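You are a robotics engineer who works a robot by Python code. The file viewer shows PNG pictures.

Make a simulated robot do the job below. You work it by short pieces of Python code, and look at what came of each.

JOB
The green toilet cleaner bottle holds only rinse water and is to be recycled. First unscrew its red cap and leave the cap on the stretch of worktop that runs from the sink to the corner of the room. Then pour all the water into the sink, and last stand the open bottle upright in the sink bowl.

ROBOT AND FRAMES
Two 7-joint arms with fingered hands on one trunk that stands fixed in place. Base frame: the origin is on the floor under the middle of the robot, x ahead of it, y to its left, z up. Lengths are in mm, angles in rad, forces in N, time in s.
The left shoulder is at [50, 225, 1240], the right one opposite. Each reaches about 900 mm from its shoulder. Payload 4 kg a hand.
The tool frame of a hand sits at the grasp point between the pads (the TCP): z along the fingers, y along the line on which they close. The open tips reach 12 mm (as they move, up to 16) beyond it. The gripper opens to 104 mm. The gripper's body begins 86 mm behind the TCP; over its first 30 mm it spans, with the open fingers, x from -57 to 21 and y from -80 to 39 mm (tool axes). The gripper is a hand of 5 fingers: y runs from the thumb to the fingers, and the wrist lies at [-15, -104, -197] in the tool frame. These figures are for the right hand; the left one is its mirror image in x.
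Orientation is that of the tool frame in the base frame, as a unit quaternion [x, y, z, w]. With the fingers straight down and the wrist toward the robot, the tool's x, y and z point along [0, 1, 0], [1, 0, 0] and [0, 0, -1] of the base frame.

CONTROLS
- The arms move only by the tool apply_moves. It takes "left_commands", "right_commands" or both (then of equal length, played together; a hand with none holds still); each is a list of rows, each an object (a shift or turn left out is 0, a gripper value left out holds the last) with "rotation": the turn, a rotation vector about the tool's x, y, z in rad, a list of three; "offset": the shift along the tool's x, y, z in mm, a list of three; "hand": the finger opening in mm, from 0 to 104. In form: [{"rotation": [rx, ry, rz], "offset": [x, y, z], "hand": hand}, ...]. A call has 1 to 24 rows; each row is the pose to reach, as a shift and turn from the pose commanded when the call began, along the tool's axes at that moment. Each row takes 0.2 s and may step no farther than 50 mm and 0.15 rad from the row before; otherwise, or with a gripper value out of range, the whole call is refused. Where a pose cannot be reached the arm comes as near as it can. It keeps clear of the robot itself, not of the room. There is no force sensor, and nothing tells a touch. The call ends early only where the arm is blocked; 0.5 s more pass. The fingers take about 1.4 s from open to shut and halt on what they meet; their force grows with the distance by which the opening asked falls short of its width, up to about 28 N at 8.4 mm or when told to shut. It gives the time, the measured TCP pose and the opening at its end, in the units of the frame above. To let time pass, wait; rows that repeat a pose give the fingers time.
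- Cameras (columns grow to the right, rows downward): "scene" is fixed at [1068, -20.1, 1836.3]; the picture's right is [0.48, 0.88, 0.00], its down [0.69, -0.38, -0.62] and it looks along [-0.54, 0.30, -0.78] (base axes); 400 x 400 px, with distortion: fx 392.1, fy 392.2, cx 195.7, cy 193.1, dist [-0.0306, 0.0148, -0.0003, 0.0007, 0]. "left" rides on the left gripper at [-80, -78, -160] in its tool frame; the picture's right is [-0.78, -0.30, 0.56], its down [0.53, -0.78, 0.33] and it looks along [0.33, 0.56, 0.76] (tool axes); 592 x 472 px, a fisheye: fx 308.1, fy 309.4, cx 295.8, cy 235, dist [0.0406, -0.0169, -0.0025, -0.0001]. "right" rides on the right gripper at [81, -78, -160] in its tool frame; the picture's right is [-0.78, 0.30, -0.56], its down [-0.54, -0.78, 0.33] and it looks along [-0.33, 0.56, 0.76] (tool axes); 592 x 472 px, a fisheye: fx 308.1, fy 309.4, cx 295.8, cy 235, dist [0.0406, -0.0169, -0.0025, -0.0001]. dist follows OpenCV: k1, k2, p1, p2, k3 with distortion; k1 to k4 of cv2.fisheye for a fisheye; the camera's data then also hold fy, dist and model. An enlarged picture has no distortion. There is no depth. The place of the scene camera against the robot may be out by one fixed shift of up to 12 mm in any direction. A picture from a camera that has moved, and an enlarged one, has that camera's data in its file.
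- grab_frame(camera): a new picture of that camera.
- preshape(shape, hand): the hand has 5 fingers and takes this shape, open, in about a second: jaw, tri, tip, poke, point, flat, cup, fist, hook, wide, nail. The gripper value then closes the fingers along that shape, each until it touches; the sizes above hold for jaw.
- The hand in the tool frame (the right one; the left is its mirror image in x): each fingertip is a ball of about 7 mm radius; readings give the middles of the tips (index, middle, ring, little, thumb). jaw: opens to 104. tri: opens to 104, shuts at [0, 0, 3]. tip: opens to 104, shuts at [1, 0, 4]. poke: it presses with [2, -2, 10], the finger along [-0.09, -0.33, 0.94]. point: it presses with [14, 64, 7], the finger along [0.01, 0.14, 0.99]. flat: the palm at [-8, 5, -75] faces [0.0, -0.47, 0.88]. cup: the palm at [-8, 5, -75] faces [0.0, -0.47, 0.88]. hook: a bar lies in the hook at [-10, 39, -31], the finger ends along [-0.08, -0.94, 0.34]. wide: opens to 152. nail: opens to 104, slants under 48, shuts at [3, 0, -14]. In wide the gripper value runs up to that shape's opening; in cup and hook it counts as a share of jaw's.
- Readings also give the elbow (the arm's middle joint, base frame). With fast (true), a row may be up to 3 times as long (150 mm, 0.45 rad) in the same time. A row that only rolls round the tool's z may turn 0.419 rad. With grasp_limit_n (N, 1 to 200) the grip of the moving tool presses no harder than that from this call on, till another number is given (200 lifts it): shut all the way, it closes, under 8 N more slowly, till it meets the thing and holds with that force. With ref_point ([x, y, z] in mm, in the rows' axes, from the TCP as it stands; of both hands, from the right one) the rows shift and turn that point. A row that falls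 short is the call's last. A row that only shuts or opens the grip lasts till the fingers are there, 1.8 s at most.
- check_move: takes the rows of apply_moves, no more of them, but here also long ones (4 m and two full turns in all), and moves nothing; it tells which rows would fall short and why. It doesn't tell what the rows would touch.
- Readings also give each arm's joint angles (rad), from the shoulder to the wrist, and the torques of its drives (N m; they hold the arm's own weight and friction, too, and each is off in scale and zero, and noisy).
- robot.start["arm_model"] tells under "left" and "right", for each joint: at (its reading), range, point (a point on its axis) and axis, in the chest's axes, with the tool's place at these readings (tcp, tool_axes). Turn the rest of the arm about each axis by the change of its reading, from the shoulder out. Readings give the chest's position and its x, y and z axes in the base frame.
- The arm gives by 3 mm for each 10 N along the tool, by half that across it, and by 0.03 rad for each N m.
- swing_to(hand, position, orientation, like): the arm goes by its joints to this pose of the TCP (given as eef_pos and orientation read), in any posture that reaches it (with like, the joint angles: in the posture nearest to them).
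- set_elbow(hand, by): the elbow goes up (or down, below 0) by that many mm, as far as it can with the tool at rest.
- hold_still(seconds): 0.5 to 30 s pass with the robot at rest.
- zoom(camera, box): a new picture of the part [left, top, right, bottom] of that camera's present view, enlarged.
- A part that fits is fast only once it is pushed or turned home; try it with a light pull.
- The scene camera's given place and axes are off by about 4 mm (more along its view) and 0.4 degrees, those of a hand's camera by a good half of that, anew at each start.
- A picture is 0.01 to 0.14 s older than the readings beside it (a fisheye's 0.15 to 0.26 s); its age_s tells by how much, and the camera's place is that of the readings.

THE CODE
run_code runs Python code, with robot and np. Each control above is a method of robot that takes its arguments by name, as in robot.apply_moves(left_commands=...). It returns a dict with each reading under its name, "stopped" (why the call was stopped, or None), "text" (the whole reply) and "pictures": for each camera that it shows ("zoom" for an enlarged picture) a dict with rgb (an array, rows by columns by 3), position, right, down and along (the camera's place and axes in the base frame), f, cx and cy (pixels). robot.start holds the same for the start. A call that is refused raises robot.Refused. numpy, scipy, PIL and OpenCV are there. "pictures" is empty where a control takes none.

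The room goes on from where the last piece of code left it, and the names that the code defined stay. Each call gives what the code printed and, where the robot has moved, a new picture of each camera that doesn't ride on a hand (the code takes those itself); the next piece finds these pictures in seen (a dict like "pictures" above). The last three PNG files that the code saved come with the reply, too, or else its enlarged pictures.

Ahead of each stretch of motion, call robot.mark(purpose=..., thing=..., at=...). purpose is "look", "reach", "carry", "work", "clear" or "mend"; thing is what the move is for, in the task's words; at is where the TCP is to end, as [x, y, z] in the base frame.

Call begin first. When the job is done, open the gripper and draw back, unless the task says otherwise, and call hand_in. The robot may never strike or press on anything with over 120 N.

Request:
begin()

```text
The code runs in /workdir/runs/start0.
time_s: 0.0
left_eef_pos: [386.3, 361.1, 1322.1]
left_orientation: [0.555, 0.832, 0.0, 0.0]
left_grip_width: 103.6
left_shape: jaw
left_fingertips: [[-6.6, 57.7, 2.9], [11.9, 59.0, 4.4], [28.0, 60.5, 0.4], [42.9, 57.0, -19.0], [-0.1, -58.5, 2.0]]
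left_joint angles: [0.15, 2.047, 0.539, 2.077, 1.784, -1.548, 1.04]
left_joint torques: [5.47, 11.32, 5.47, -4.41, -0.61, 0.39, -0.09]
left_elbow: [41.6, 530.4, 1410.9]
right_eef_pos: [462.0, -0.8, 1346.4]
right_orientation: [0.557, 0.831, 0.001, -0.002]
right_grip_width: 103.7
right_shape: jaw
right_fingertips: [[5.9, 58.3, 3.0], [-10.4, 59.5, 3.5], [-28.5, 59.5, -0.1], [-42.9, 57.7, -18.6], [0.5, -58.5, 1.9]]
right_joint angles: [2.131, 0.436, -1.319, 1.719, 1.628, -1.583, 0.967]
right_joint torques: [14.32, -0.07, 4.18, -3.51, -0.69, 0.35, -0.22]
right_elbow: [324.5, -354.2, 1417.7]
chest position: [-0.1, 0.8, 1240.0]
chest axes: [[1.0, 0.0, 0.0], [0.0, 1.0, 0.0], [0.0, 0.0, 1.0]]
at 0 s; pictures: scene
```

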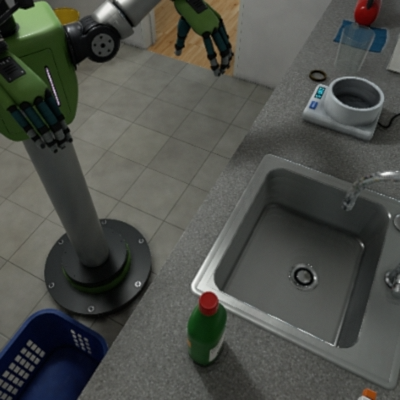

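```python
from PIL import Image
import json
print(robot.start.keys())
print(robot.start['arm_model'])
def save(p,name,s=1):
    im=Image.fromarray(p['rgb'])
    if s!=1: im=im.resize((int(im.width*s),int(im.height*s)),Image.LANCZOS)
    im.save(name)
P0={}
for c in ['scene','left','right']:
    r=robot.grab_frame(camera=c)
    p=r['pictures'][c]; P0[c]=p
    print(c,{k:v for k,v in p.items() if k!='rgb'})
    save(p,c+'.png',2.5 if c=='scene' else 2)
```

```text
dict_keys(['stopped', 'text', 'time_s', 'left_eef_pos', 'left_orientation', 'left_grip_width', 'left_shape', 'left_fingertips', 'left_joint angles', 'left_joint torques', 'left_elbow', 'right_eef_pos', 'right_orientation', 'right_grip_width', 'right_shape', 'right_fingertips', 'right_joint angles', 'right_joint torques', 'right_elbow', 'chest position', 'chest axes', 'pictures', 'arm_model'])
{'left': {'at': [0.15062, 2.04727, 0.53861, 2.07607, 1.78408, -1.54863, 1.04004], 'range': [[-1.15192, 2.96706], [-0.40143, 2.56563], [-2.56563, 2.56563], [0.03491, 2.51327], [-2.86234, 2.86234], [-2.00713, 2.00713], [-3.00197, 3.00197]], 'point': [[50.0, 155.0, 0.0], [50.0, 225.0, 0.0], [42.8, 318.3, 47.6], [41.5, 531.3, 170.3], [123.5, 477.4, 214.2], [284.2, 334.7, 278.8], [314.8, 347.4, 234.8]], 'axis': [[0.0, -1.0, 0.0], [0.9887, 0.0, 0.1501], [0.0688, -0.8886, -0.4534], [0.6217, 0.3937, -0.6771], [-0.7161, 0.636, -0.2876], [-0.4418, -0.732, -0.5187], [-0.5562, -0.2301, 0.7986]], 'slides': [False, False, False, False, False, False, False], 'tcp': [386.5, 360.7, 81.5], 'tool_axes': [[-0.3833, 0.9236, -0.0008], [0.9236, 0.3833, 0.0001], [0.0004, -0.0007, -1.0]]}, 'right': {'at': [2.13157, 0.43668, -1.31895, 1.7195, 1.62874, -1.58354, 0.96726], 'range': [[-1.15192, 2.96706], [-0.40143, 2.56563], [-2.56563, 2.56563], [0.03491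, 2.51327], [-2.86234, 2.86234], [-2.00713, 2.00713], [-3.00197, 3.00197]], 'point': [[50.0, -155.0, 0.0], [50.0, -225.0, 0.0], [130.6, -269.4, 50.6], [322.9, -355.5, 177.2], [349.1, -263.0, 225.3], [371.2, -54.2, 304.4], [401.8, -41.5, 260.5]], 'axis': [[0.0, -1.0, 0.0], [0.5318, 0.0, -0.8469], [0.7674, -0.423, 0.4819], [-0.6043, -0.2258, 0.7641], [0.0984, 0.9305, 0.3528], [0.8243, -0.2748, 0.495], [0.5562, 0.2303, -0.7985]], 'slides': [False, False, False, False, False, False, False], 'tcp': [462.0, -0.3, 107.2], 'tool_axes': [[-0.3811, 0.9245, 0.0012], [0.9245, 0.3811, 0.0003], [-0.0002, 0.0012, -1.0]]}}
scene {'position': array([1068. ,  -20.1, 1836.3]), 'right': array([0.4796, 0.8775, 0.    ]), 'down': array([ 0.6887, -0.3764, -0.6197]), 'along': array([-0.5438,  0.2972, -0.7849]), 'f': 392.1, 'cx': 195.7, 'cy': 193.1, 'fy': 392.2, 'dist': array([-0.0306,  0.0148, -0.0003,  0.0007,  0.    ]), 'model': 'radial', 'age_s': 0.116}
left {'position': array([ 344.1,  257.2, 1481.6]), 'right': array([ 0.0236, -0.8306, -0.5564]), 'down': array([-0.9229,  0.1957, -0.3314]), 'along': array([ 0.3841,  0.5213, -0.762 ]), 'f': 308.1, 'cx': 295.8, 'cy': 235.0, 'fy': 309.4, 'dist': array([ 0.0406, -0.0169, -0.0025, -0.0001]), 'model': 'fisheye', 'age_s': 0.191}
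right {'position': array([ 358.7,   43.7, 1506.6]), 'right': array([ 0.5703, -0.6044,  0.5563]), 'down': array([-0.5136, -0.7909, -0.3327]), 'along': array([ 0.641 , -0.0961, -0.7615]), 'f': 308.1, 'cx': 295.8, 'cy': 235.0, 'fy': 309.4, 'dist': array([ 0.0406, -0.0169, -0.0025, -0.0001]), 'model': 'fisheye', 'age_s': 0.218}
at 0 s; pictures: scene.png, left.png, right.png
```

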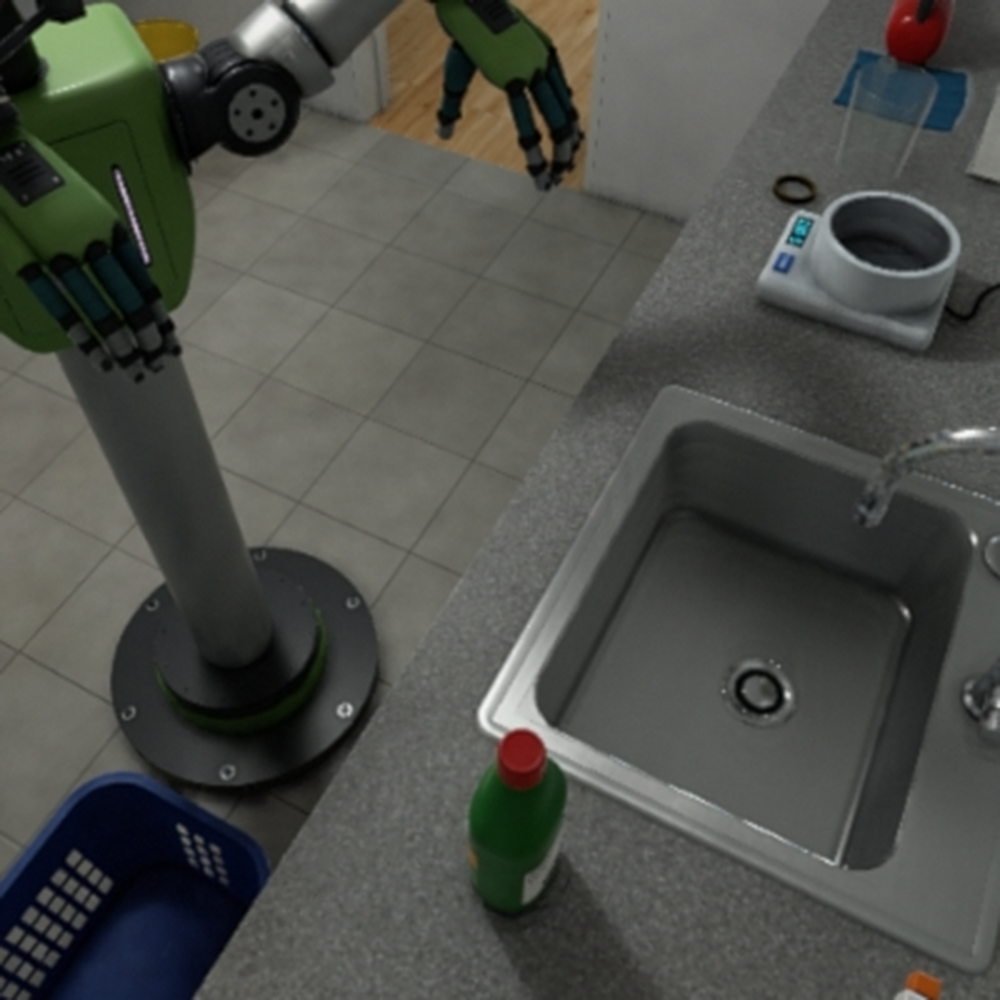

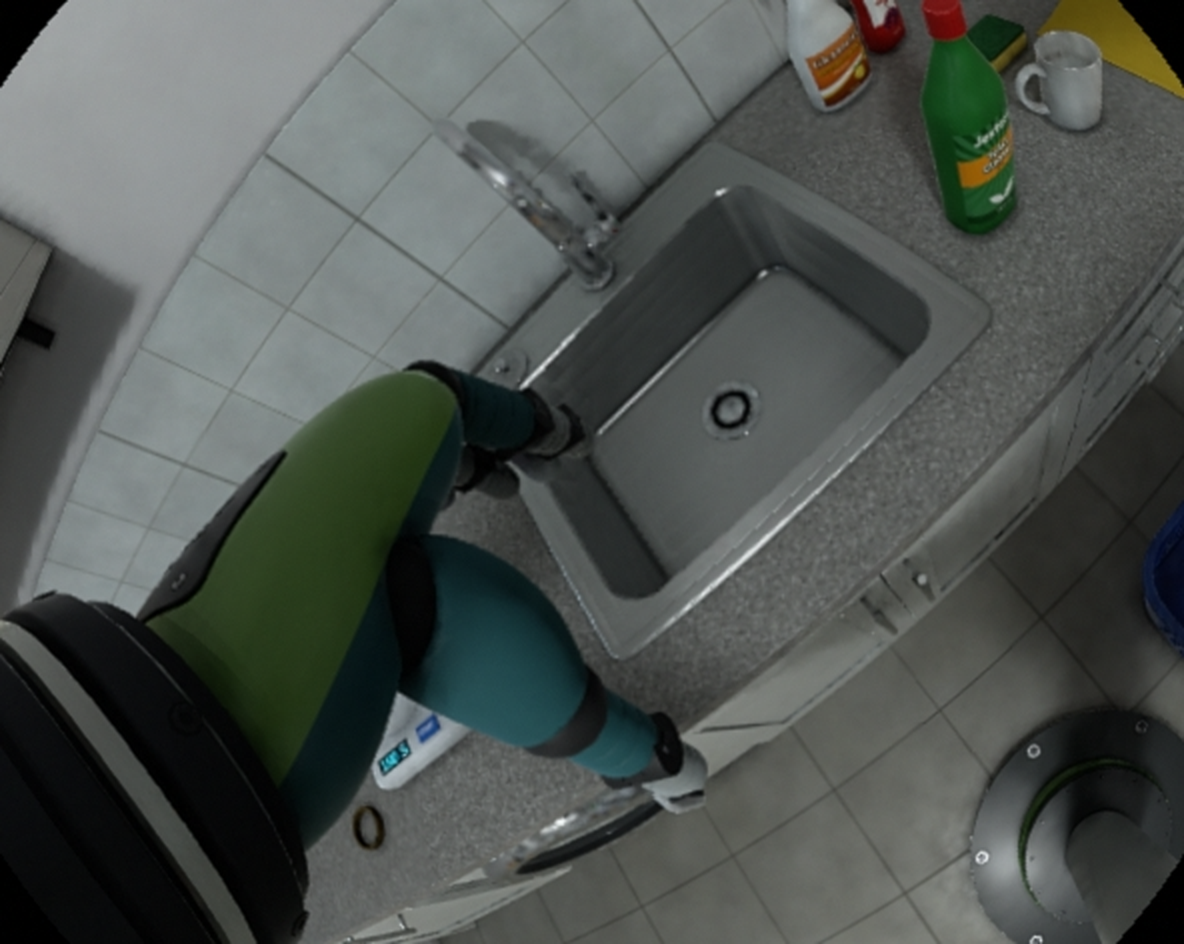

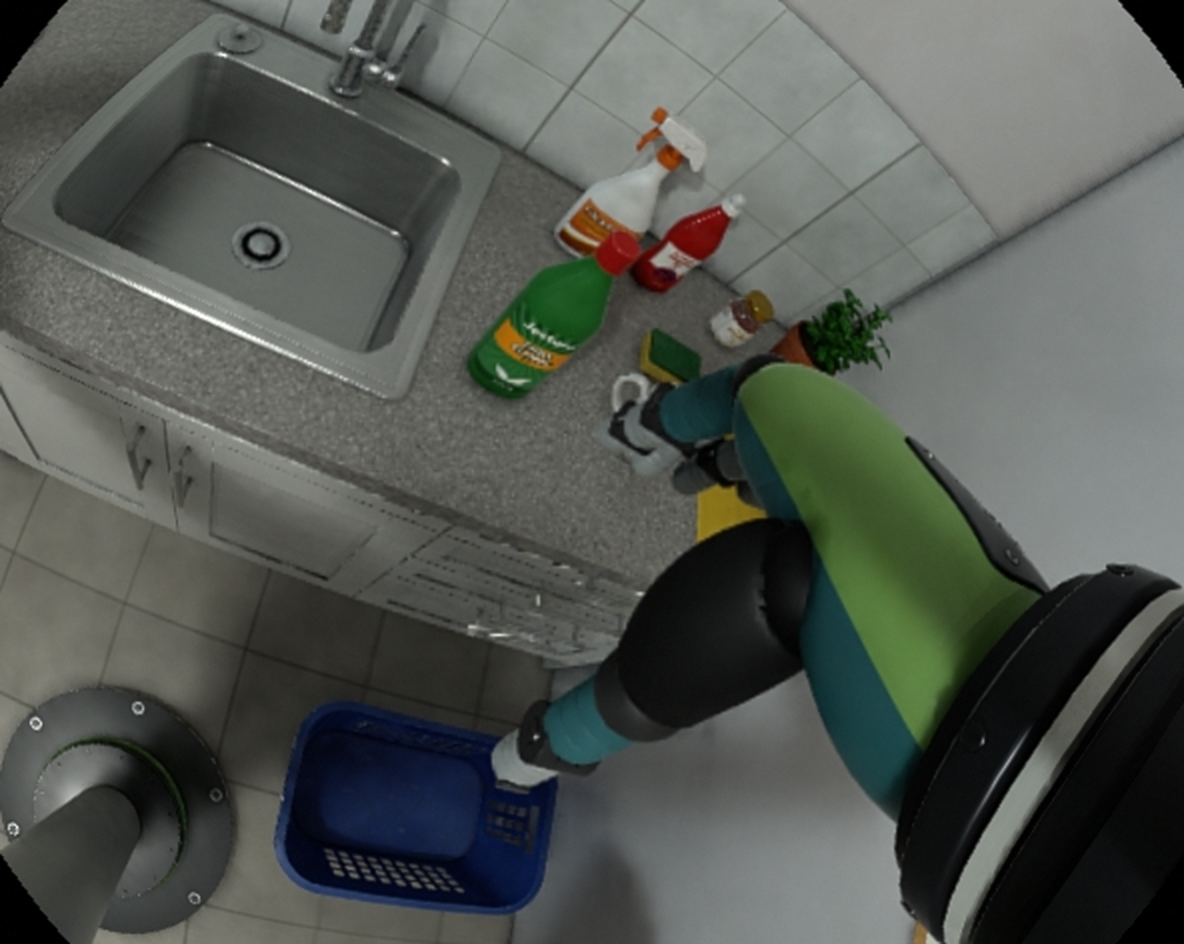

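```python
import cv2
def Z(cam,box,name):
    r=robot.zoom(camera=cam,box=box)
    p=r['pictures']['zoom']
    print(name,p['rgb'].shape,{k:v for k,v in p.items() if k!='rgb'})
    save(p,name+'.png')
    return p
zs=Z('scene',[160,280,260,380],'zs')
zl=Z('left',[420,0,560,140],'zl')
zr=Z('right',[215,95,335,215],'zr')
```

```text
zs (400, 400, 3) {'position': array([1068. ,  -20.1, 1836.3]), 'right': array([0.4796, 0.8775, 0.    ]), 'down': array([ 0.6887, -0.3764, -0.6197]), 'along': array([-0.5438,  0.2972, -0.7849]), 'f': 1549.8, 'cx': 143.2, 'cy': -344.0, 'age_s': 0.116}
zl (592, 592, 3) {'position': array([ 344.1,  257.2, 1481.6]), 'right': array([ 0.0236, -0.8306, -0.5564]), 'down': array([-0.9229,  0.1957, -0.3314]), 'along': array([ 0.3841,  0.5213, -0.762 ]), 'f': 326.8, 'cx': -109.0, 'cy': 700.6, 'age_s': 0.191}
zr (592, 592, 3) {'position': array([ 358.7,   43.7, 1506.6]), 'right': array([ 0.5703, -0.6044,  0.5563]), 'down': array([-0.5136, -0.7909, -0.3327]), 'along': array([ 0.641 , -0.0961, -0.7615]), 'f': 1381.7, 'cx': 399.2, 'cy': 681.3, 'age_s': 0.218}
at 0 s; pictures: zs.png, zl.png, zr.png
```

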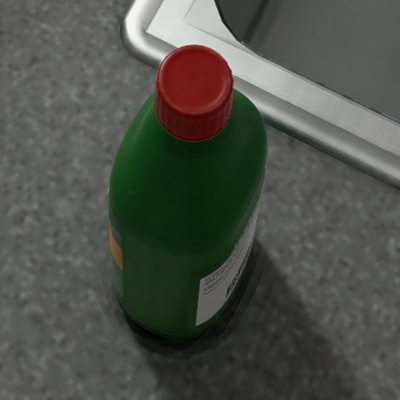

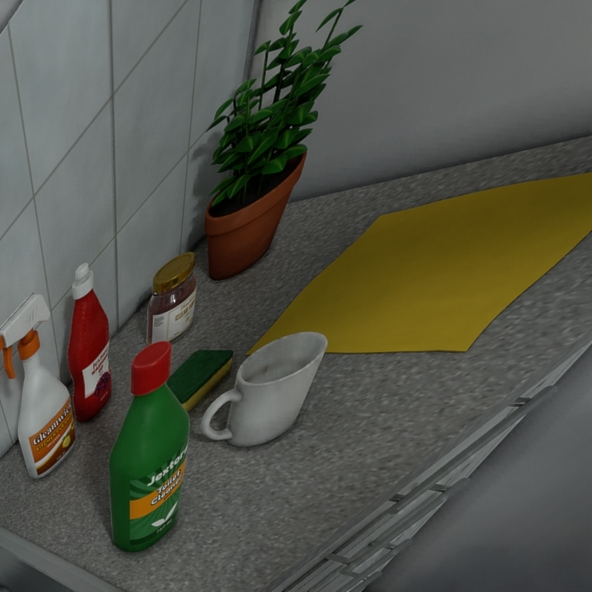

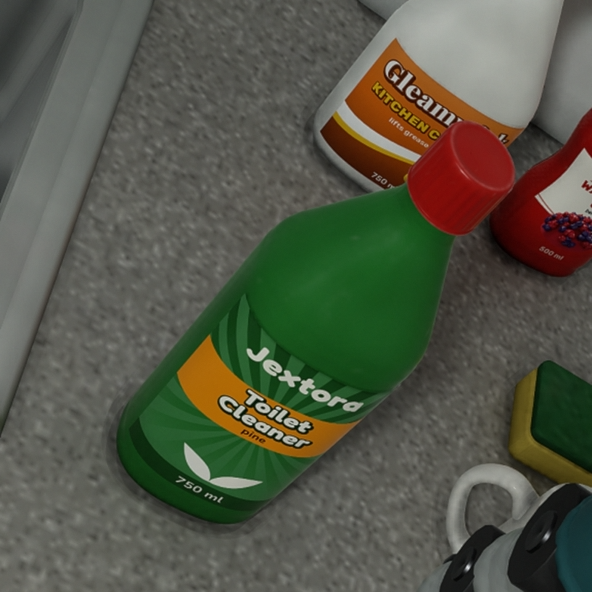

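```python
def ray(p,u,v):
    fx=p['f']; fy=p.get('fy',fx)
    x=(u-p['cx'])/fx; y=(v-p['cy'])/fy
    m=p.get('model')
    if m=='fisheye':
        k=p['dist']; td=np.hypot(x,y); t=td
        for i in range(30): t=td/(1+k[0]*t**2+k[1]*t**4+k[2]*t**6+k[3]*t**8)
        d=np.array([np.sin(t)*x/max(td,1e-9),np.sin(t)*y/max(td,1e-9),np.cos(t)])
    elif m=='radial':
        K=np.array([[fx,0,p['cx']],[0,fy,p['cy']],[0,0,1.]])
        q=cv2.undistortPoints(np.array([[[u,v]]],float),K,np.array(p['dist']))[0,0]
        d=np.array([q[0],q[1],1.])
    else: d=np.array([x,y,1.])
    d=d[0]*p['right']+d[1]*p['down']+d[2]*p['along']
    return np.array(p['position'],float),d/np.linalg.norm(d)
def proj(p,X):
    X=np.atleast_2d(np.array(X,float))-p['position']
    c=np.stack([X@p['right'],X@p['down'],X@p['along']],1)
    fx=p['f']; fy=p.get('fy',fx); m=p.get('model')
    if m=='fisheye':
        k=p['dist']; r=np.hypot(c[:,0],c[:,1]); t=np.arctan2(r,c[:,2])
        td=t*(1+k[0]*t**2+k[1]*t**4+k[2]*t**6+k[3]*t**8)
        x=c[:,0]/r*td; y=c[:,1]/r*td
    else:
        x=c[:,0]/c[:,2]; y=c[:,1]/c[:,2]
        if m=='radial':
            k1,k2,p1,p2,k3=p['dist']; r2=x*x+y*y; s=1+k1*r2+k2*r2**2+k3*r2**3
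            x,y=x*s+2*p1*x*y+p2*(r2+2*x*x), y*s+p1*(r2+2*y*y)+2*p2*x*y
    return np.stack([fx*x+p['cx'],fy*y+p['cy']],1)
def tri(*rays):
    A=np.zeros((3,3)); b=np.zeros(3)
    for o,d in rays:
        M=np.eye(3)-np.outer(d,d); A+=M; b+=M@o
    X=np.linalg.solve(A,b)
    return X.round(1),[round(float(np.linalg.norm(np.cross(X-o,d))),1) for o,d in rays]
def onz(r,z):
    o,d=r; return (o+d*(z-o[2])/d[2]).round(1)
print('cap top',tri(ray(zs,194,80),ray(zr,481,156),ray(zl,152,354)))
print('cap top',tri(ray(zr,481,156),ray(zl,152,354)))
S,L,R=P0['scene'],P0['left'],P0['right']
print('drain',tri(ray(S,760/2.5,690/2.5),ray(L,732/2,409/2),ray(R,260/2,243/2)))
print('drain',tri(ray(L,732/2,409/2),ray(R,260/2,243/2)))
print('sink corner near right',tri(ray(S,483/2.5,727/2.5),ray(L,990/2,314/2),ray(R,400/2,397/2)))
print('sink corner near left',tri(ray(S,670/2.5,388/2.5),ray(L,620/2,659/2),ray(R,4/2,222/2)))
print('sink corner far right',tri(ray(S,985/2.5,970/2.5),ray(L,718/2,142/2),ray(R,500/2,150/2)))
print('spout',tri(ray(S,868/2.5,520/2.5),ray(R,332/2,28/2)))
zl2=Z('left',[440,0,530,120],'zl2')
zs2=Z('scene',[180,130,400,400],'zs2')
zr2=Z('right',[0,0,260,210],'zr2')
```

```text
cap top (array([ 833.4,  134.3, 1178.4]), [0.7, 1.5, 1.0])
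cap top (array([ 827.9,  134.7, 1182.1]), [0.2, 0.2])
drain (array([754.4, 522.2, 751.6]), [2.5, 2.1, 0.8])
drain (array([750.4, 517.6, 758.2]), [0.3, 0.3])
sink corner near right (array([699.4, 171.7, 914.2]), [2.2, 3.0, 1.6])
sink corner near left (array([406.7, 604.7, 912.9]), [5.3, 2.2, 5.0])
sink corner far right (array([1106.5,  441.8,  916.1]), [4.8, 7.0, 2.9])
spout (array([ 772.8,  534.5, 1116. ]), [0.4, 0.4])
zl2 (592, 592, 3) {'position': array([ 344.1,  257.2, 1481.6]), 'right': array([ 0.0236, -0.8306, -0.5564]), 'down': array([-0.9229,  0.1957, -0.3314]), 'along': array([ 0.3841,  0.5213, -0.762 ]), 'f': 719.0, 'cx': -339.1, 'cy': 891.5, 'age_s': 0.191}
zs2 (400, 400, 3) {'position': array([1068. ,  -20.1, 1836.3]), 'right': array([0.4796, 0.8775, 0.    ]), 'down': array([ 0.6887, -0.3764, -0.6197]), 'along': array([-0.5438,  0.2972, -0.7849]), 'f': 574.6, 'cx': 91.4, 'cy': 93.0, 'age_s': 0.116}
zr2 (592, 592, 3) {'position': array([ 358.7,   43.7, 1506.6]), 'right': array([ 0.5703, -0.6044,  0.5563]), 'down': array([-0.5136, -0.7909, -0.3327]), 'along': array([ 0.641 , -0.0961, -0.7615]), 'f': 286.9, 'cx': 615.1, 'cy': 615.1, 'age_s': 0.218}
at 0 s; pictures: zl2.png, zs2.png, zr2.png
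```

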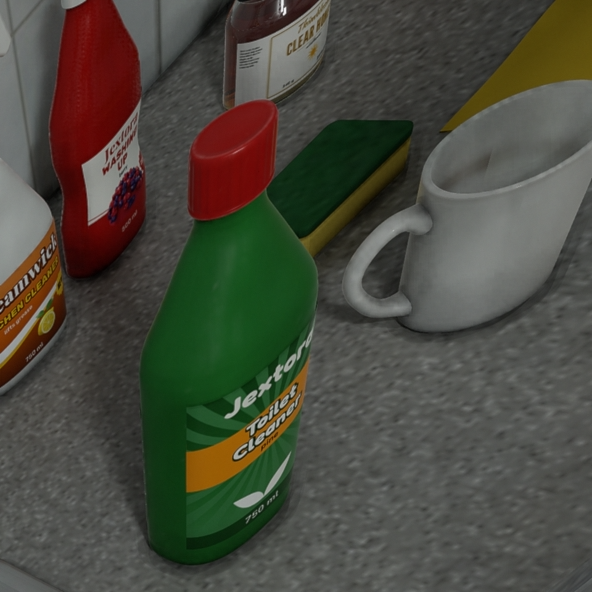

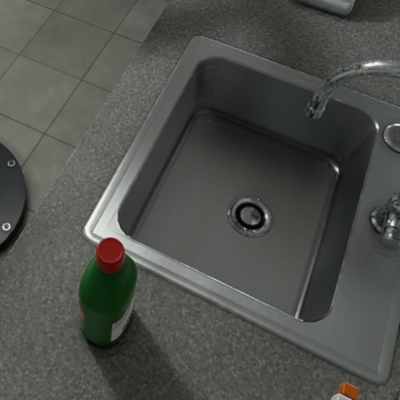

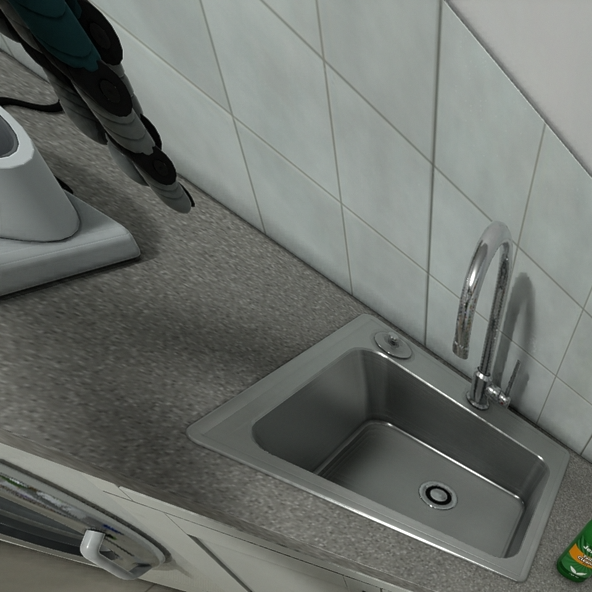

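```python
from PIL import ImageDraw
def topdown(p,z,x0=300,x1=1400,y0=-600,y1=900,s=0.7,grid=100):
    # picture up = +x, picture left = +y
    W=int((y1-y0)*s); H=int((x1-x0)*s)
    yy,xx=np.meshgrid(y1-np.arange(W)/s,x1-np.arange(H)/s)
    X=np.stack([xx.ravel(),yy.ravel(),np.full(xx.size,z)],1)
    uv=proj(p,X).astype(np.float32).reshape(H,W,2)
    im=cv2.remap(p['rgb'],uv[...,0],uv[...,1],cv2.INTER_CUBIC)
    im=Image.fromarray(np.clip(im*1.3,0,255).astype(np.uint8)); d=ImageDraw.Draw(im)
    for x in range(int(np.ceil(x0/grid)*grid),int(x1),grid):
        d.line([(0,(x1-x)*s),(W,(x1-x)*s)],fill=(255,255,0),width=1); d.text((2,(x1-x)*s),str(x),fill=(255,255,0))
    for y in range(int(np.ceil(y0/grid)*grid),int(y1),grid):
        d.line([((y1-y)*s,0),((y1-y)*s,H)],fill=(0,255,255),width=1); d.text(((y1-y)*s+2,2),str(y),fill=(0,255,255))
    return im
for c in P0: topdown(P0[c],912).save('td_'+c+'.png')
```

```text
at 0 s; pictures: td_scene.png, td_left.png, td_right.png
```

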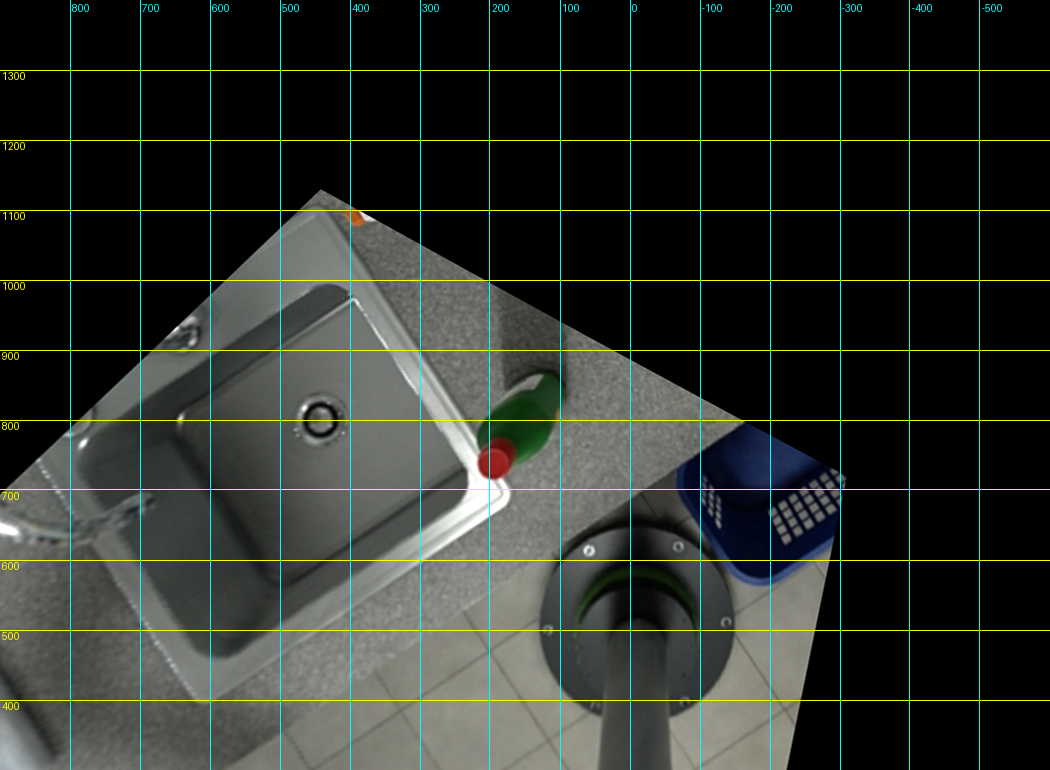

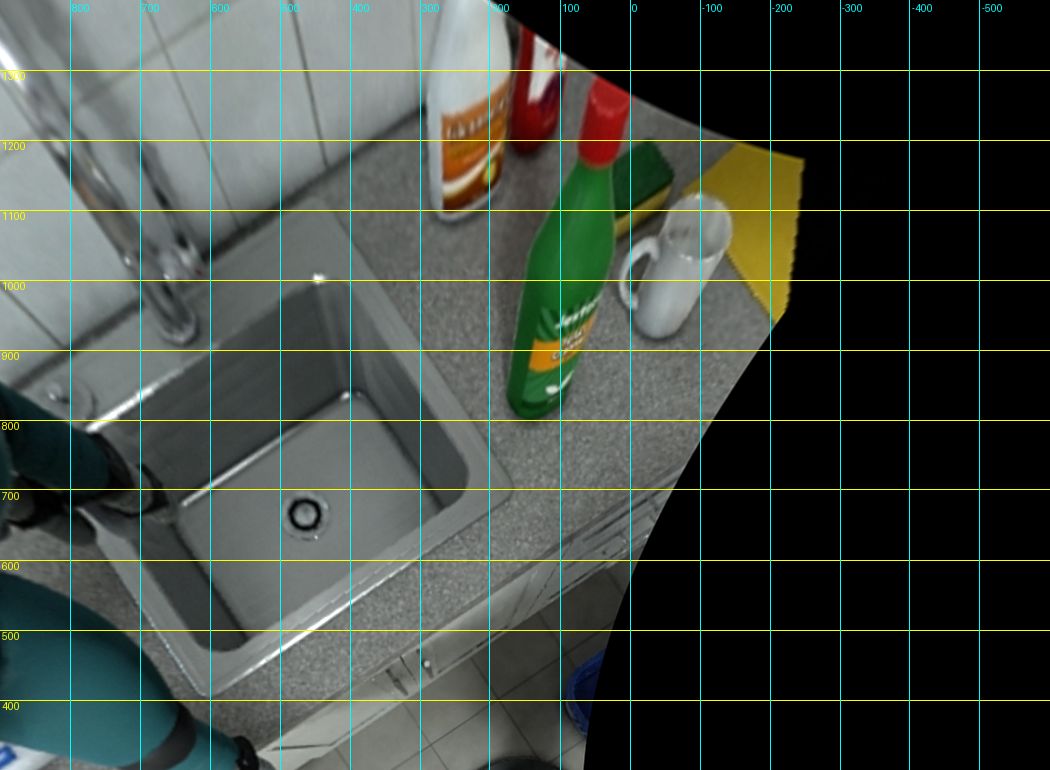

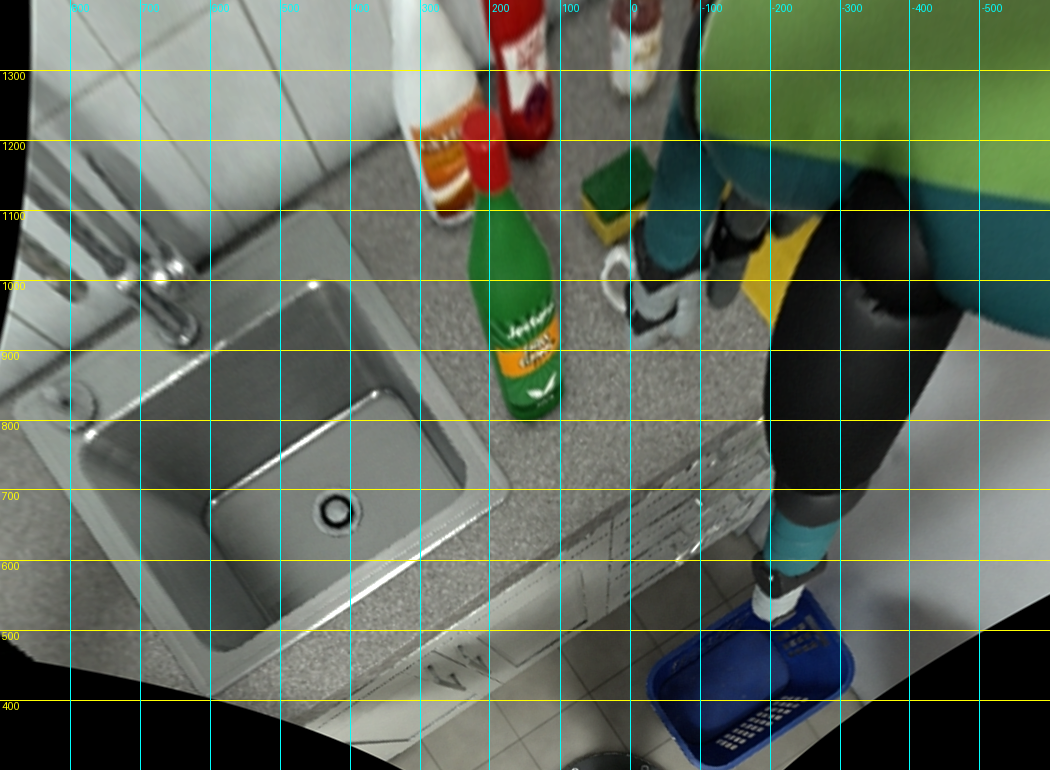

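```python
zs3=Z('scene',[172,286,246,370],'zs3')
def gmask(p):
    a=p['rgb'].astype(float)+1
    r,g,b=a[...,0],a[...,1],a[...,2]
    return (g>1.35*r)&(g>1.25*b), (r>1.8*g)&(r>1.8*b)
def gridshow(p,name,s=2,box=None,step=20,gain=1.6):
    a=np.clip(p['rgb'].astype(float)*gain,0,255).astype(np.uint8)
    if box is None: box=[0,0,a.shape[1],a.shape[0]]
    im=Image.fromarray(a).crop(box); im=im.resize((int(im.width*s),int(im.height*s)),Image.BICUBIC)
    d=ImageDraw.Draw(im)
    for u in range((box[0]//step+1)*step,box[2],step):
        d.text(((u+.5-box[0])*s-8,0),str(u),fill=(255,255,0))
        for v in range((box[1]//step+1)*step,box[3],step):
            x,y=(u+.5-box[0])*s,(v+.5-box[1])*s
            d.ellipse([x-1,y-1,x+1,y+1],fill=(255,255,0))
    for v in range((box[1]//step+1)*step,box[3],step): d.text((0,(v+.5-box[1])*s-5),str(v),fill=(255,255,0))
    im.save(name)
gridshow(zs3,'a.png',2.5)
gridshow(zl2,'b.png',2,[100,80,360,592])
gridshow(zr,'c.png',2.2,[90,100,540,550])
```

```text
zs3 (400, 400, 3) {'position': array([1068. ,  -20.1, 1836.3]), 'right': array([0.4796, 0.8775, 0.    ]), 'down': array([ 0.6887, -0.3764, -0.6197]), 'along': array([-0.5438,  0.2972, -0.7849]), 'f': 1845.6, 'cx': 137.4, 'cy': -438.1, 'age_s': 0.116}
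at 0 s; pictures: a.png, b.png, c.png
```

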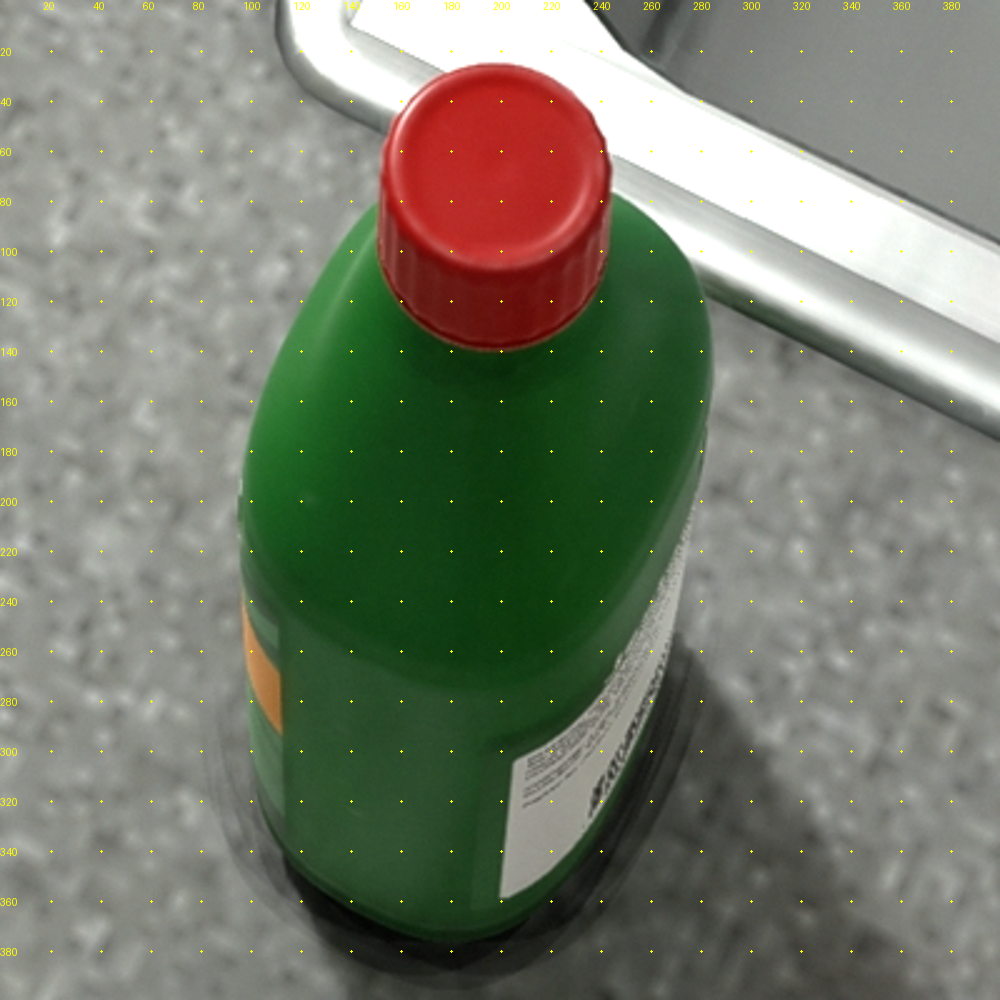

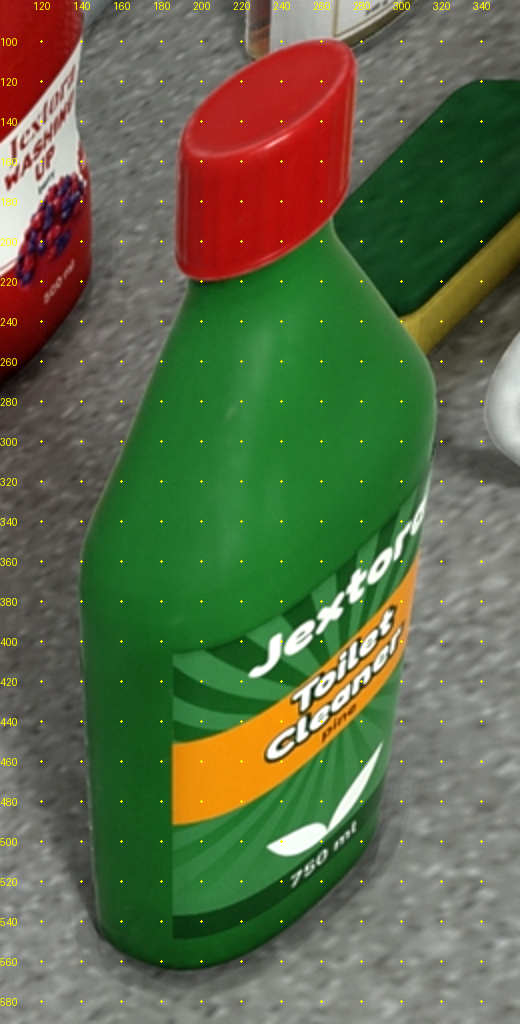

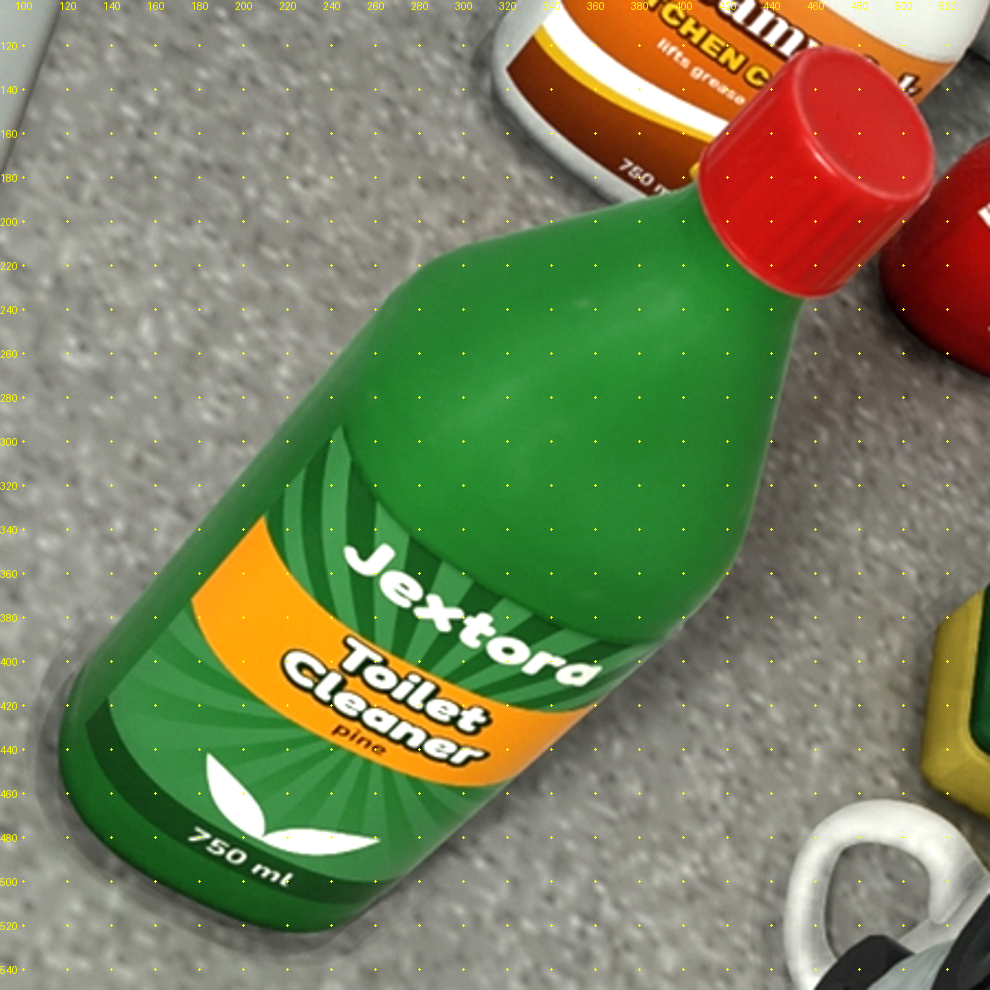

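```python
from scipy.optimize import least_squares
from scipy.spatial import ConvexHull
from scipy.spatial.transform import Rotation as Rot
def px(pts,s,box): return np.array([[x/s+box[0]-.5,y/s+box[1]-.5] for x,y in pts])
obs=[
 (zs3,px([(375,207),(330,265),(285,345),(252,425),(240,500),(241,600),(247,700),(255,770),(287,860),(330,900),(390,930),(450,941),(520,922),(580,860),(630,780),(672,660),(695,520),(712,380),(708,310),(680,245),(620,198)],2.5,[0,0]),
      px([(495,63),(440,78),(400,112),(382,165),(377,230),(385,285),(430,333),(495,350),(560,328),(600,275),(611,200),(608,145),(580,95),(540,71)],2.5,[0,0])),
 (zl2,px([(180,305),(150,380),(115,465),(85,540),(80,600),(84,700),(90,820),(96,915),(120,950),(185,969),(260,945),(330,893),(372,845),(395,740),(418,590),(436,420),(430,370),(395,312),(355,255)],2,[100,80]),
      px([(325,39),(275,48),(225,78),(190,115),(178,160),(176,250),(185,274),(215,281),(270,262),(320,228),(348,190),(353,130),(356,68),(345,45)],2,[100,80])),
 (zr,px([(660,197),(560,222),(470,245),(425,265),(390,300),(300,405),(200,527),(100,650),(65,710),(59,760),(90,830),(160,885),(240,922),(305,933),(365,912),(450,830),(560,730),(660,645),(720,585),(748,530),(772,430),(792,345)],2.2,[90,100]),
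      px([(822,45),(790,58),(750,102),(710,147),(699,180),(712,230),(755,278),(805,297),(840,285),(885,237),(925,192),(935,158),(915,100),(870,58)],2.2,[90,100])),
]
th=np.linspace(0,2*np.pi,96,endpoint=False)
def ring(a,b,z,n=2):
    c,s=np.cos(th),np.sin(th)
    return np.stack([a*np.sign(c)*abs(c)**(2/n),b*np.sign(s)*abs(s)**(2/n),np.full(len(th),z)],1)
def model(q):
    x,y,z0,yaw,a,b,n,h1,h2,rn,rc,c0,c1,tap=q[:14]
    body=np.vstack([ring(a*tap-4,b*tap-4,0,n),ring(a*tap,b*tap,6,n),ring(a,b,h1-8,n),ring(a-(a-rn)*8/(h2-h1),b-(b-rn)*8/(h2-h1),h1+8,n),ring(rn,rn,h2)])
    cap=np.vstack([ring(rc,rc,c0),ring(rc,rc,c1-2),ring(rc-2,rc-2,c1)])
    Rz=Rot.from_euler('z',yaw).as_matrix()
    return body@Rz.T+[x,y,z0],cap@Rz.T+[x,y,z0]
def hd(uv,pts):
    E=ConvexHull(uv).equations
    return (pts@E[:,:2].T+E[:,2]).max(1)
def res(q):
    body,cap=model(q); out=[]
    for i,(p,bp,cp) in enumerate(obs):
        sh=q[14+3*i:17+3*i]
        sc=[0.42,0.4,0.45][i]
        out+=list(hd(proj(p,body+sh),bp)*sc/0.4); out+=list(hd(proj(p,cap+sh),cp)*sc/0.4)
        out+=list(sh/[7,3,3][i])
    out.append((q[9]-15)/1); out.append((q[2]-912)/3)
    return np.array(out)
q0=np.array([831,134,912,-1.0,47,30,2.3,165,230,15,18,235,268,1.0]+[0]*9,float)
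fit=least_squares(res,q0,diff_step=None,x_scale=[1,1,1,.02,1,1,.1,1,1,1,1,1,1,.02]+[1]*9)
qb=fit.x
print(dict(zip('x y z0 yaw a b n h1 h2 rn rc c0 c1 tap'.split(),qb.round(2))),qb[14:].round(1),np.degrees(qb[3]),np.sqrt(np.mean(fit.fun**2)))
```

```text
{'x': np.float64(833.35), 'y': np.float64(135.02), 'z0': np.float64(912.85), 'yaw': np.float64(-1.04), 'a': np.float64(43.55), 'b': np.float64(34.99), 'n': np.float64(2.6), 'h1': np.float64(167.91), 'h2': np.float64(226.33), 'rn': np.float64(14.87), 'rc': np.float64(17.34), 'c0': np.float64(237.43), 'c1': np.float64(266.22), 'tap': np.float64(1.0)} [-1.4 -0.1 -4.6 -0.5 -0.3  1.7  0.7  0.3 -0. ] -59.473612067609736 1.0575778143422516
at 0 s; pictures: none, as the robot has not moved
```

```python
def one(pt,s,box): return px([pt],s,box)[0]
for nm,a_,b_ in [('leaf base',(325,846),(264,835)),('pine',(338,729),(359,739)),('label TL',(173,653),(343,425)),('label BL',(173,938),(86,728)),('orange TL',(173,744),(263,516)),('orange BL',(173,825),(191,600))]:
    X,e=tri(ray(zl2,*one(a_,2,[100,80])),ray(zr,*one(b_,2.2,[90,100])))
    d=X-qb[:3]
    print(nm,X,e,d.round(1),np.degrees(np.arctan2(d[1],d[0])).round(1),np.hypot(d[0],d[1]).round(1))
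body,cap=model(qb)
ims=[]
for i,(p,bp,cp) in enumerate(obs):
    im=Image.fromarray(np.clip(p['rgb']*1.5,0,255).astype(np.uint8)).resize((p['rgb'].shape[1]*2,p['rgb'].shape[0]*2),Image.BICUBIC); d=ImageDraw.Draw(im)
    for u,v in proj(p,np.vstack([body,cap])+qb[14+3*i:17+3*i]): d.point((2*u+.5,2*v+.5),fill=(255,255,0))
    im.save('abc'[i]+'.png')
```

```text
leaf base [805.2 115.6 950.3] [2.4, 2.4] [-28.2 -19.4  37.5] -145.4 34.2
pine [ 803.2  115.6 1001.6] [0.9, 0.9] [-30.2 -19.4  88.8] -147.2 35.9
label TL [ 796.6  161.1 1064.2] [0.2, 0.2] [-36.8  26.1 151.4] 144.6 45.1
label BL [797.9 160.7 936. ] [0.5, 0.5] [-35.5  25.7  23.2] 144.1 43.8
orange TL [ 796.1  161.2 1029.7] [0.1, 0.1] [-37.3  26.2 116.9] 144.9 45.5
orange BL [796.2 161.2 994.7] [0.1, 0.1] [-37.2  26.2  81.9] 144.8 45.4
at 0 s; pictures: a.png, b.png, c.png
```

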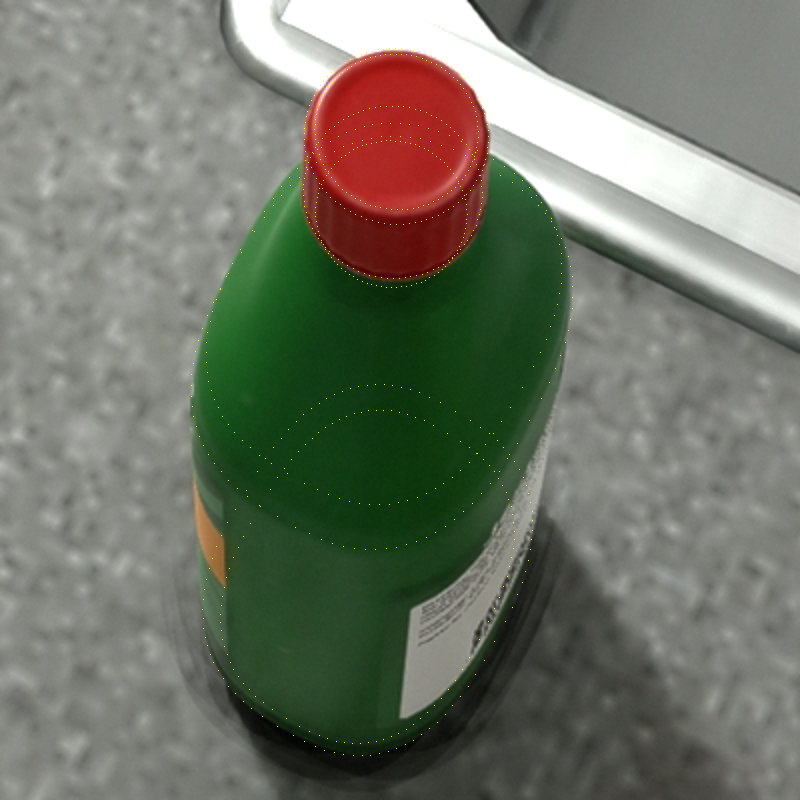

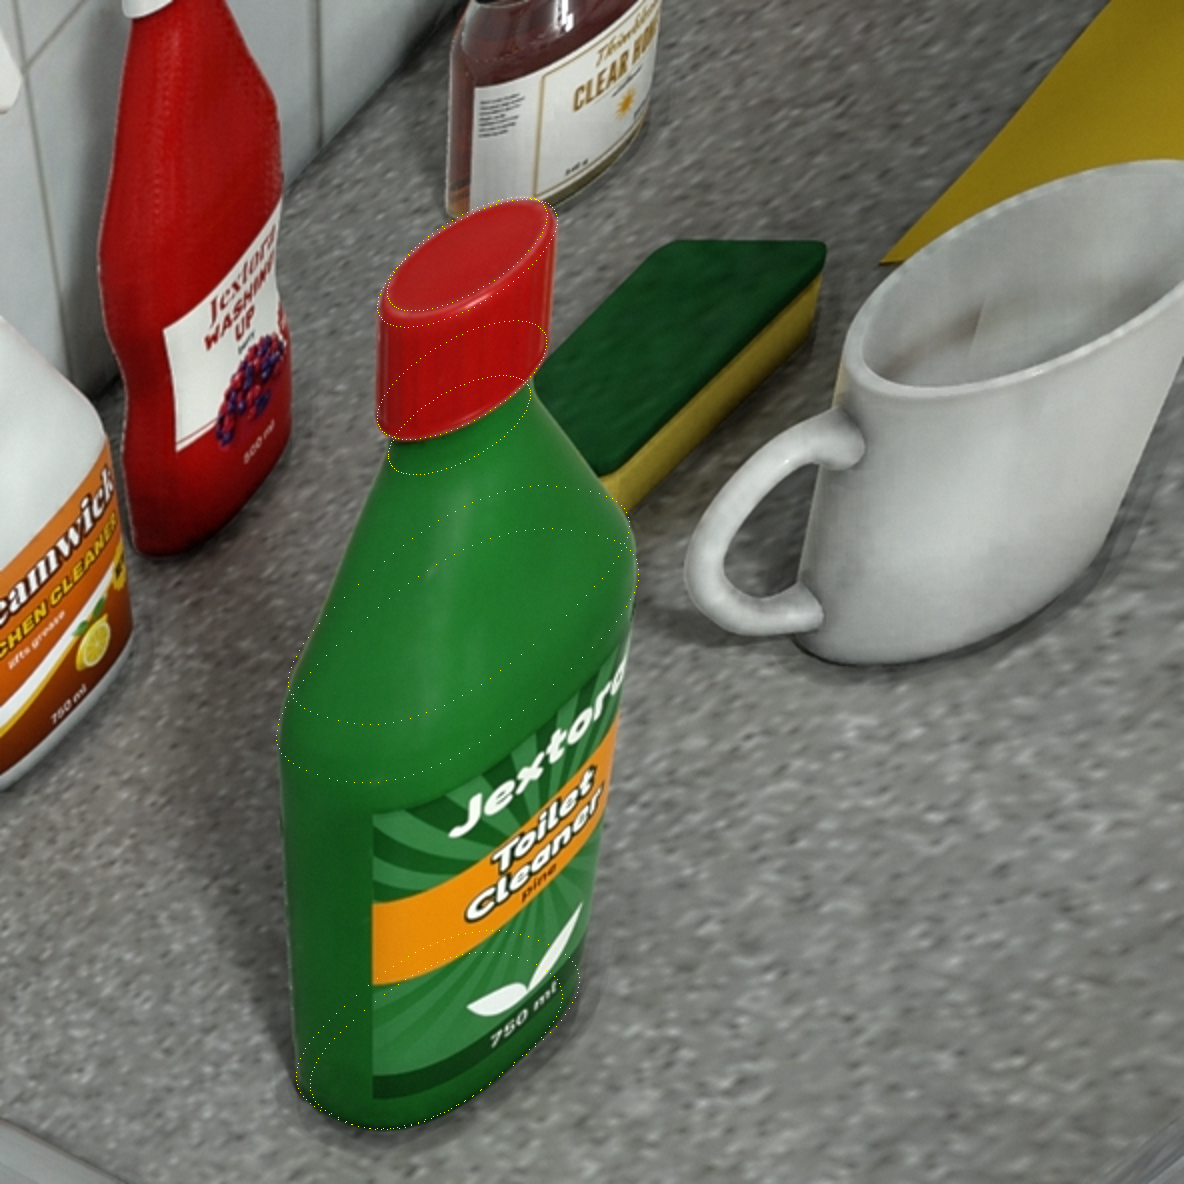

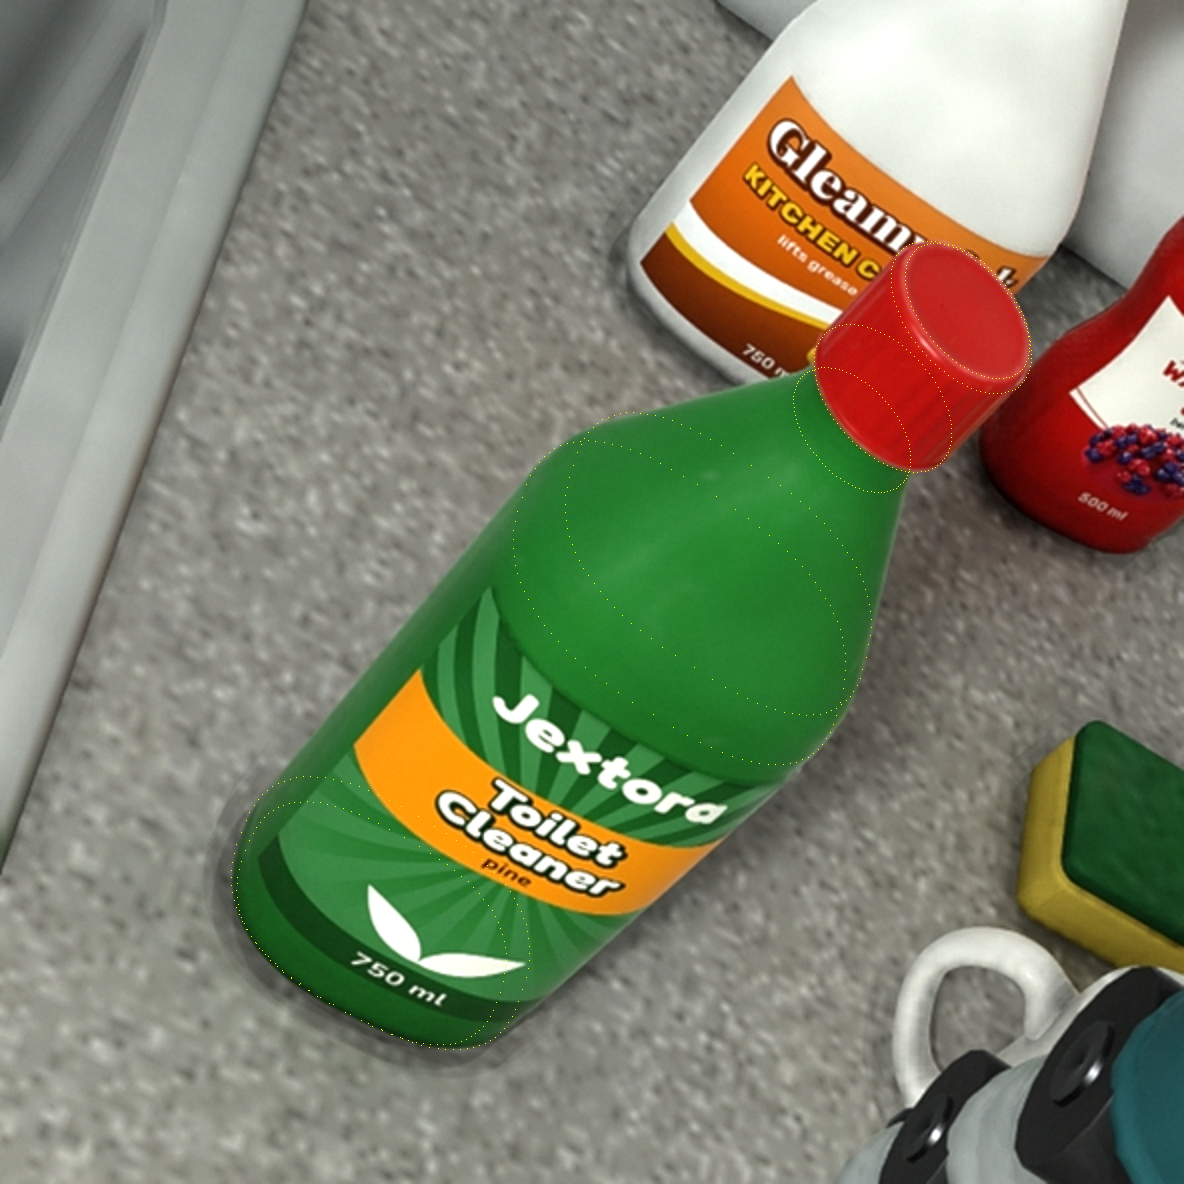

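```python
zs4=Z('scene',[200,150,400,380],'zs4')
zl4=Z('left',[250,70,500,340],'zl4')
zr4=Z('right',[60,10,240,190],'zr4')
gridshow(zs4,'a.png',2.5,gain=1.5)
gridshow(zl4,'b.png',2,gain=1.5)
gridshow(zr4,'c.png',2,gain=1.5)
```

```text
zs4 (400, 400, 3) {'position': array([1068. ,  -20.1, 1836.3]), 'right': array([0.4796, 0.8775, 0.    ]), 'down': array([ 0.6887, -0.3764, -0.6197]), 'along': array([-0.5438,  0.2972, -0.7849]), 'f': 674.8, 'cx': 37.6, 'cy': 74.6, 'age_s': 0.116}
zl4 (592, 592, 3) {'position': array([ 344.1,  257.2, 1481.6]), 'right': array([ 0.0236, -0.8306, -0.5564]), 'down': array([-0.9229,  0.1957, -0.3314]), 'along': array([ 0.3841,  0.5213, -0.762 ]), 'f': 537.5, 'cx': 108.8, 'cy': 371.6, 'age_s': 0.191}
zr4 (592, 592, 3) {'position': array([ 358.7,   43.7, 1506.6]), 'right': array([ 0.5703, -0.6044,  0.5563]), 'down': array([-0.5136, -0.7909, -0.3327]), 'along': array([ 0.641 , -0.0961, -0.7615]), 'f': 572.4, 'cx': 697.2, 'cy': 669.4, 'age_s': 0.218}
at 0 s; pictures: a.png, b.png, c.png
```

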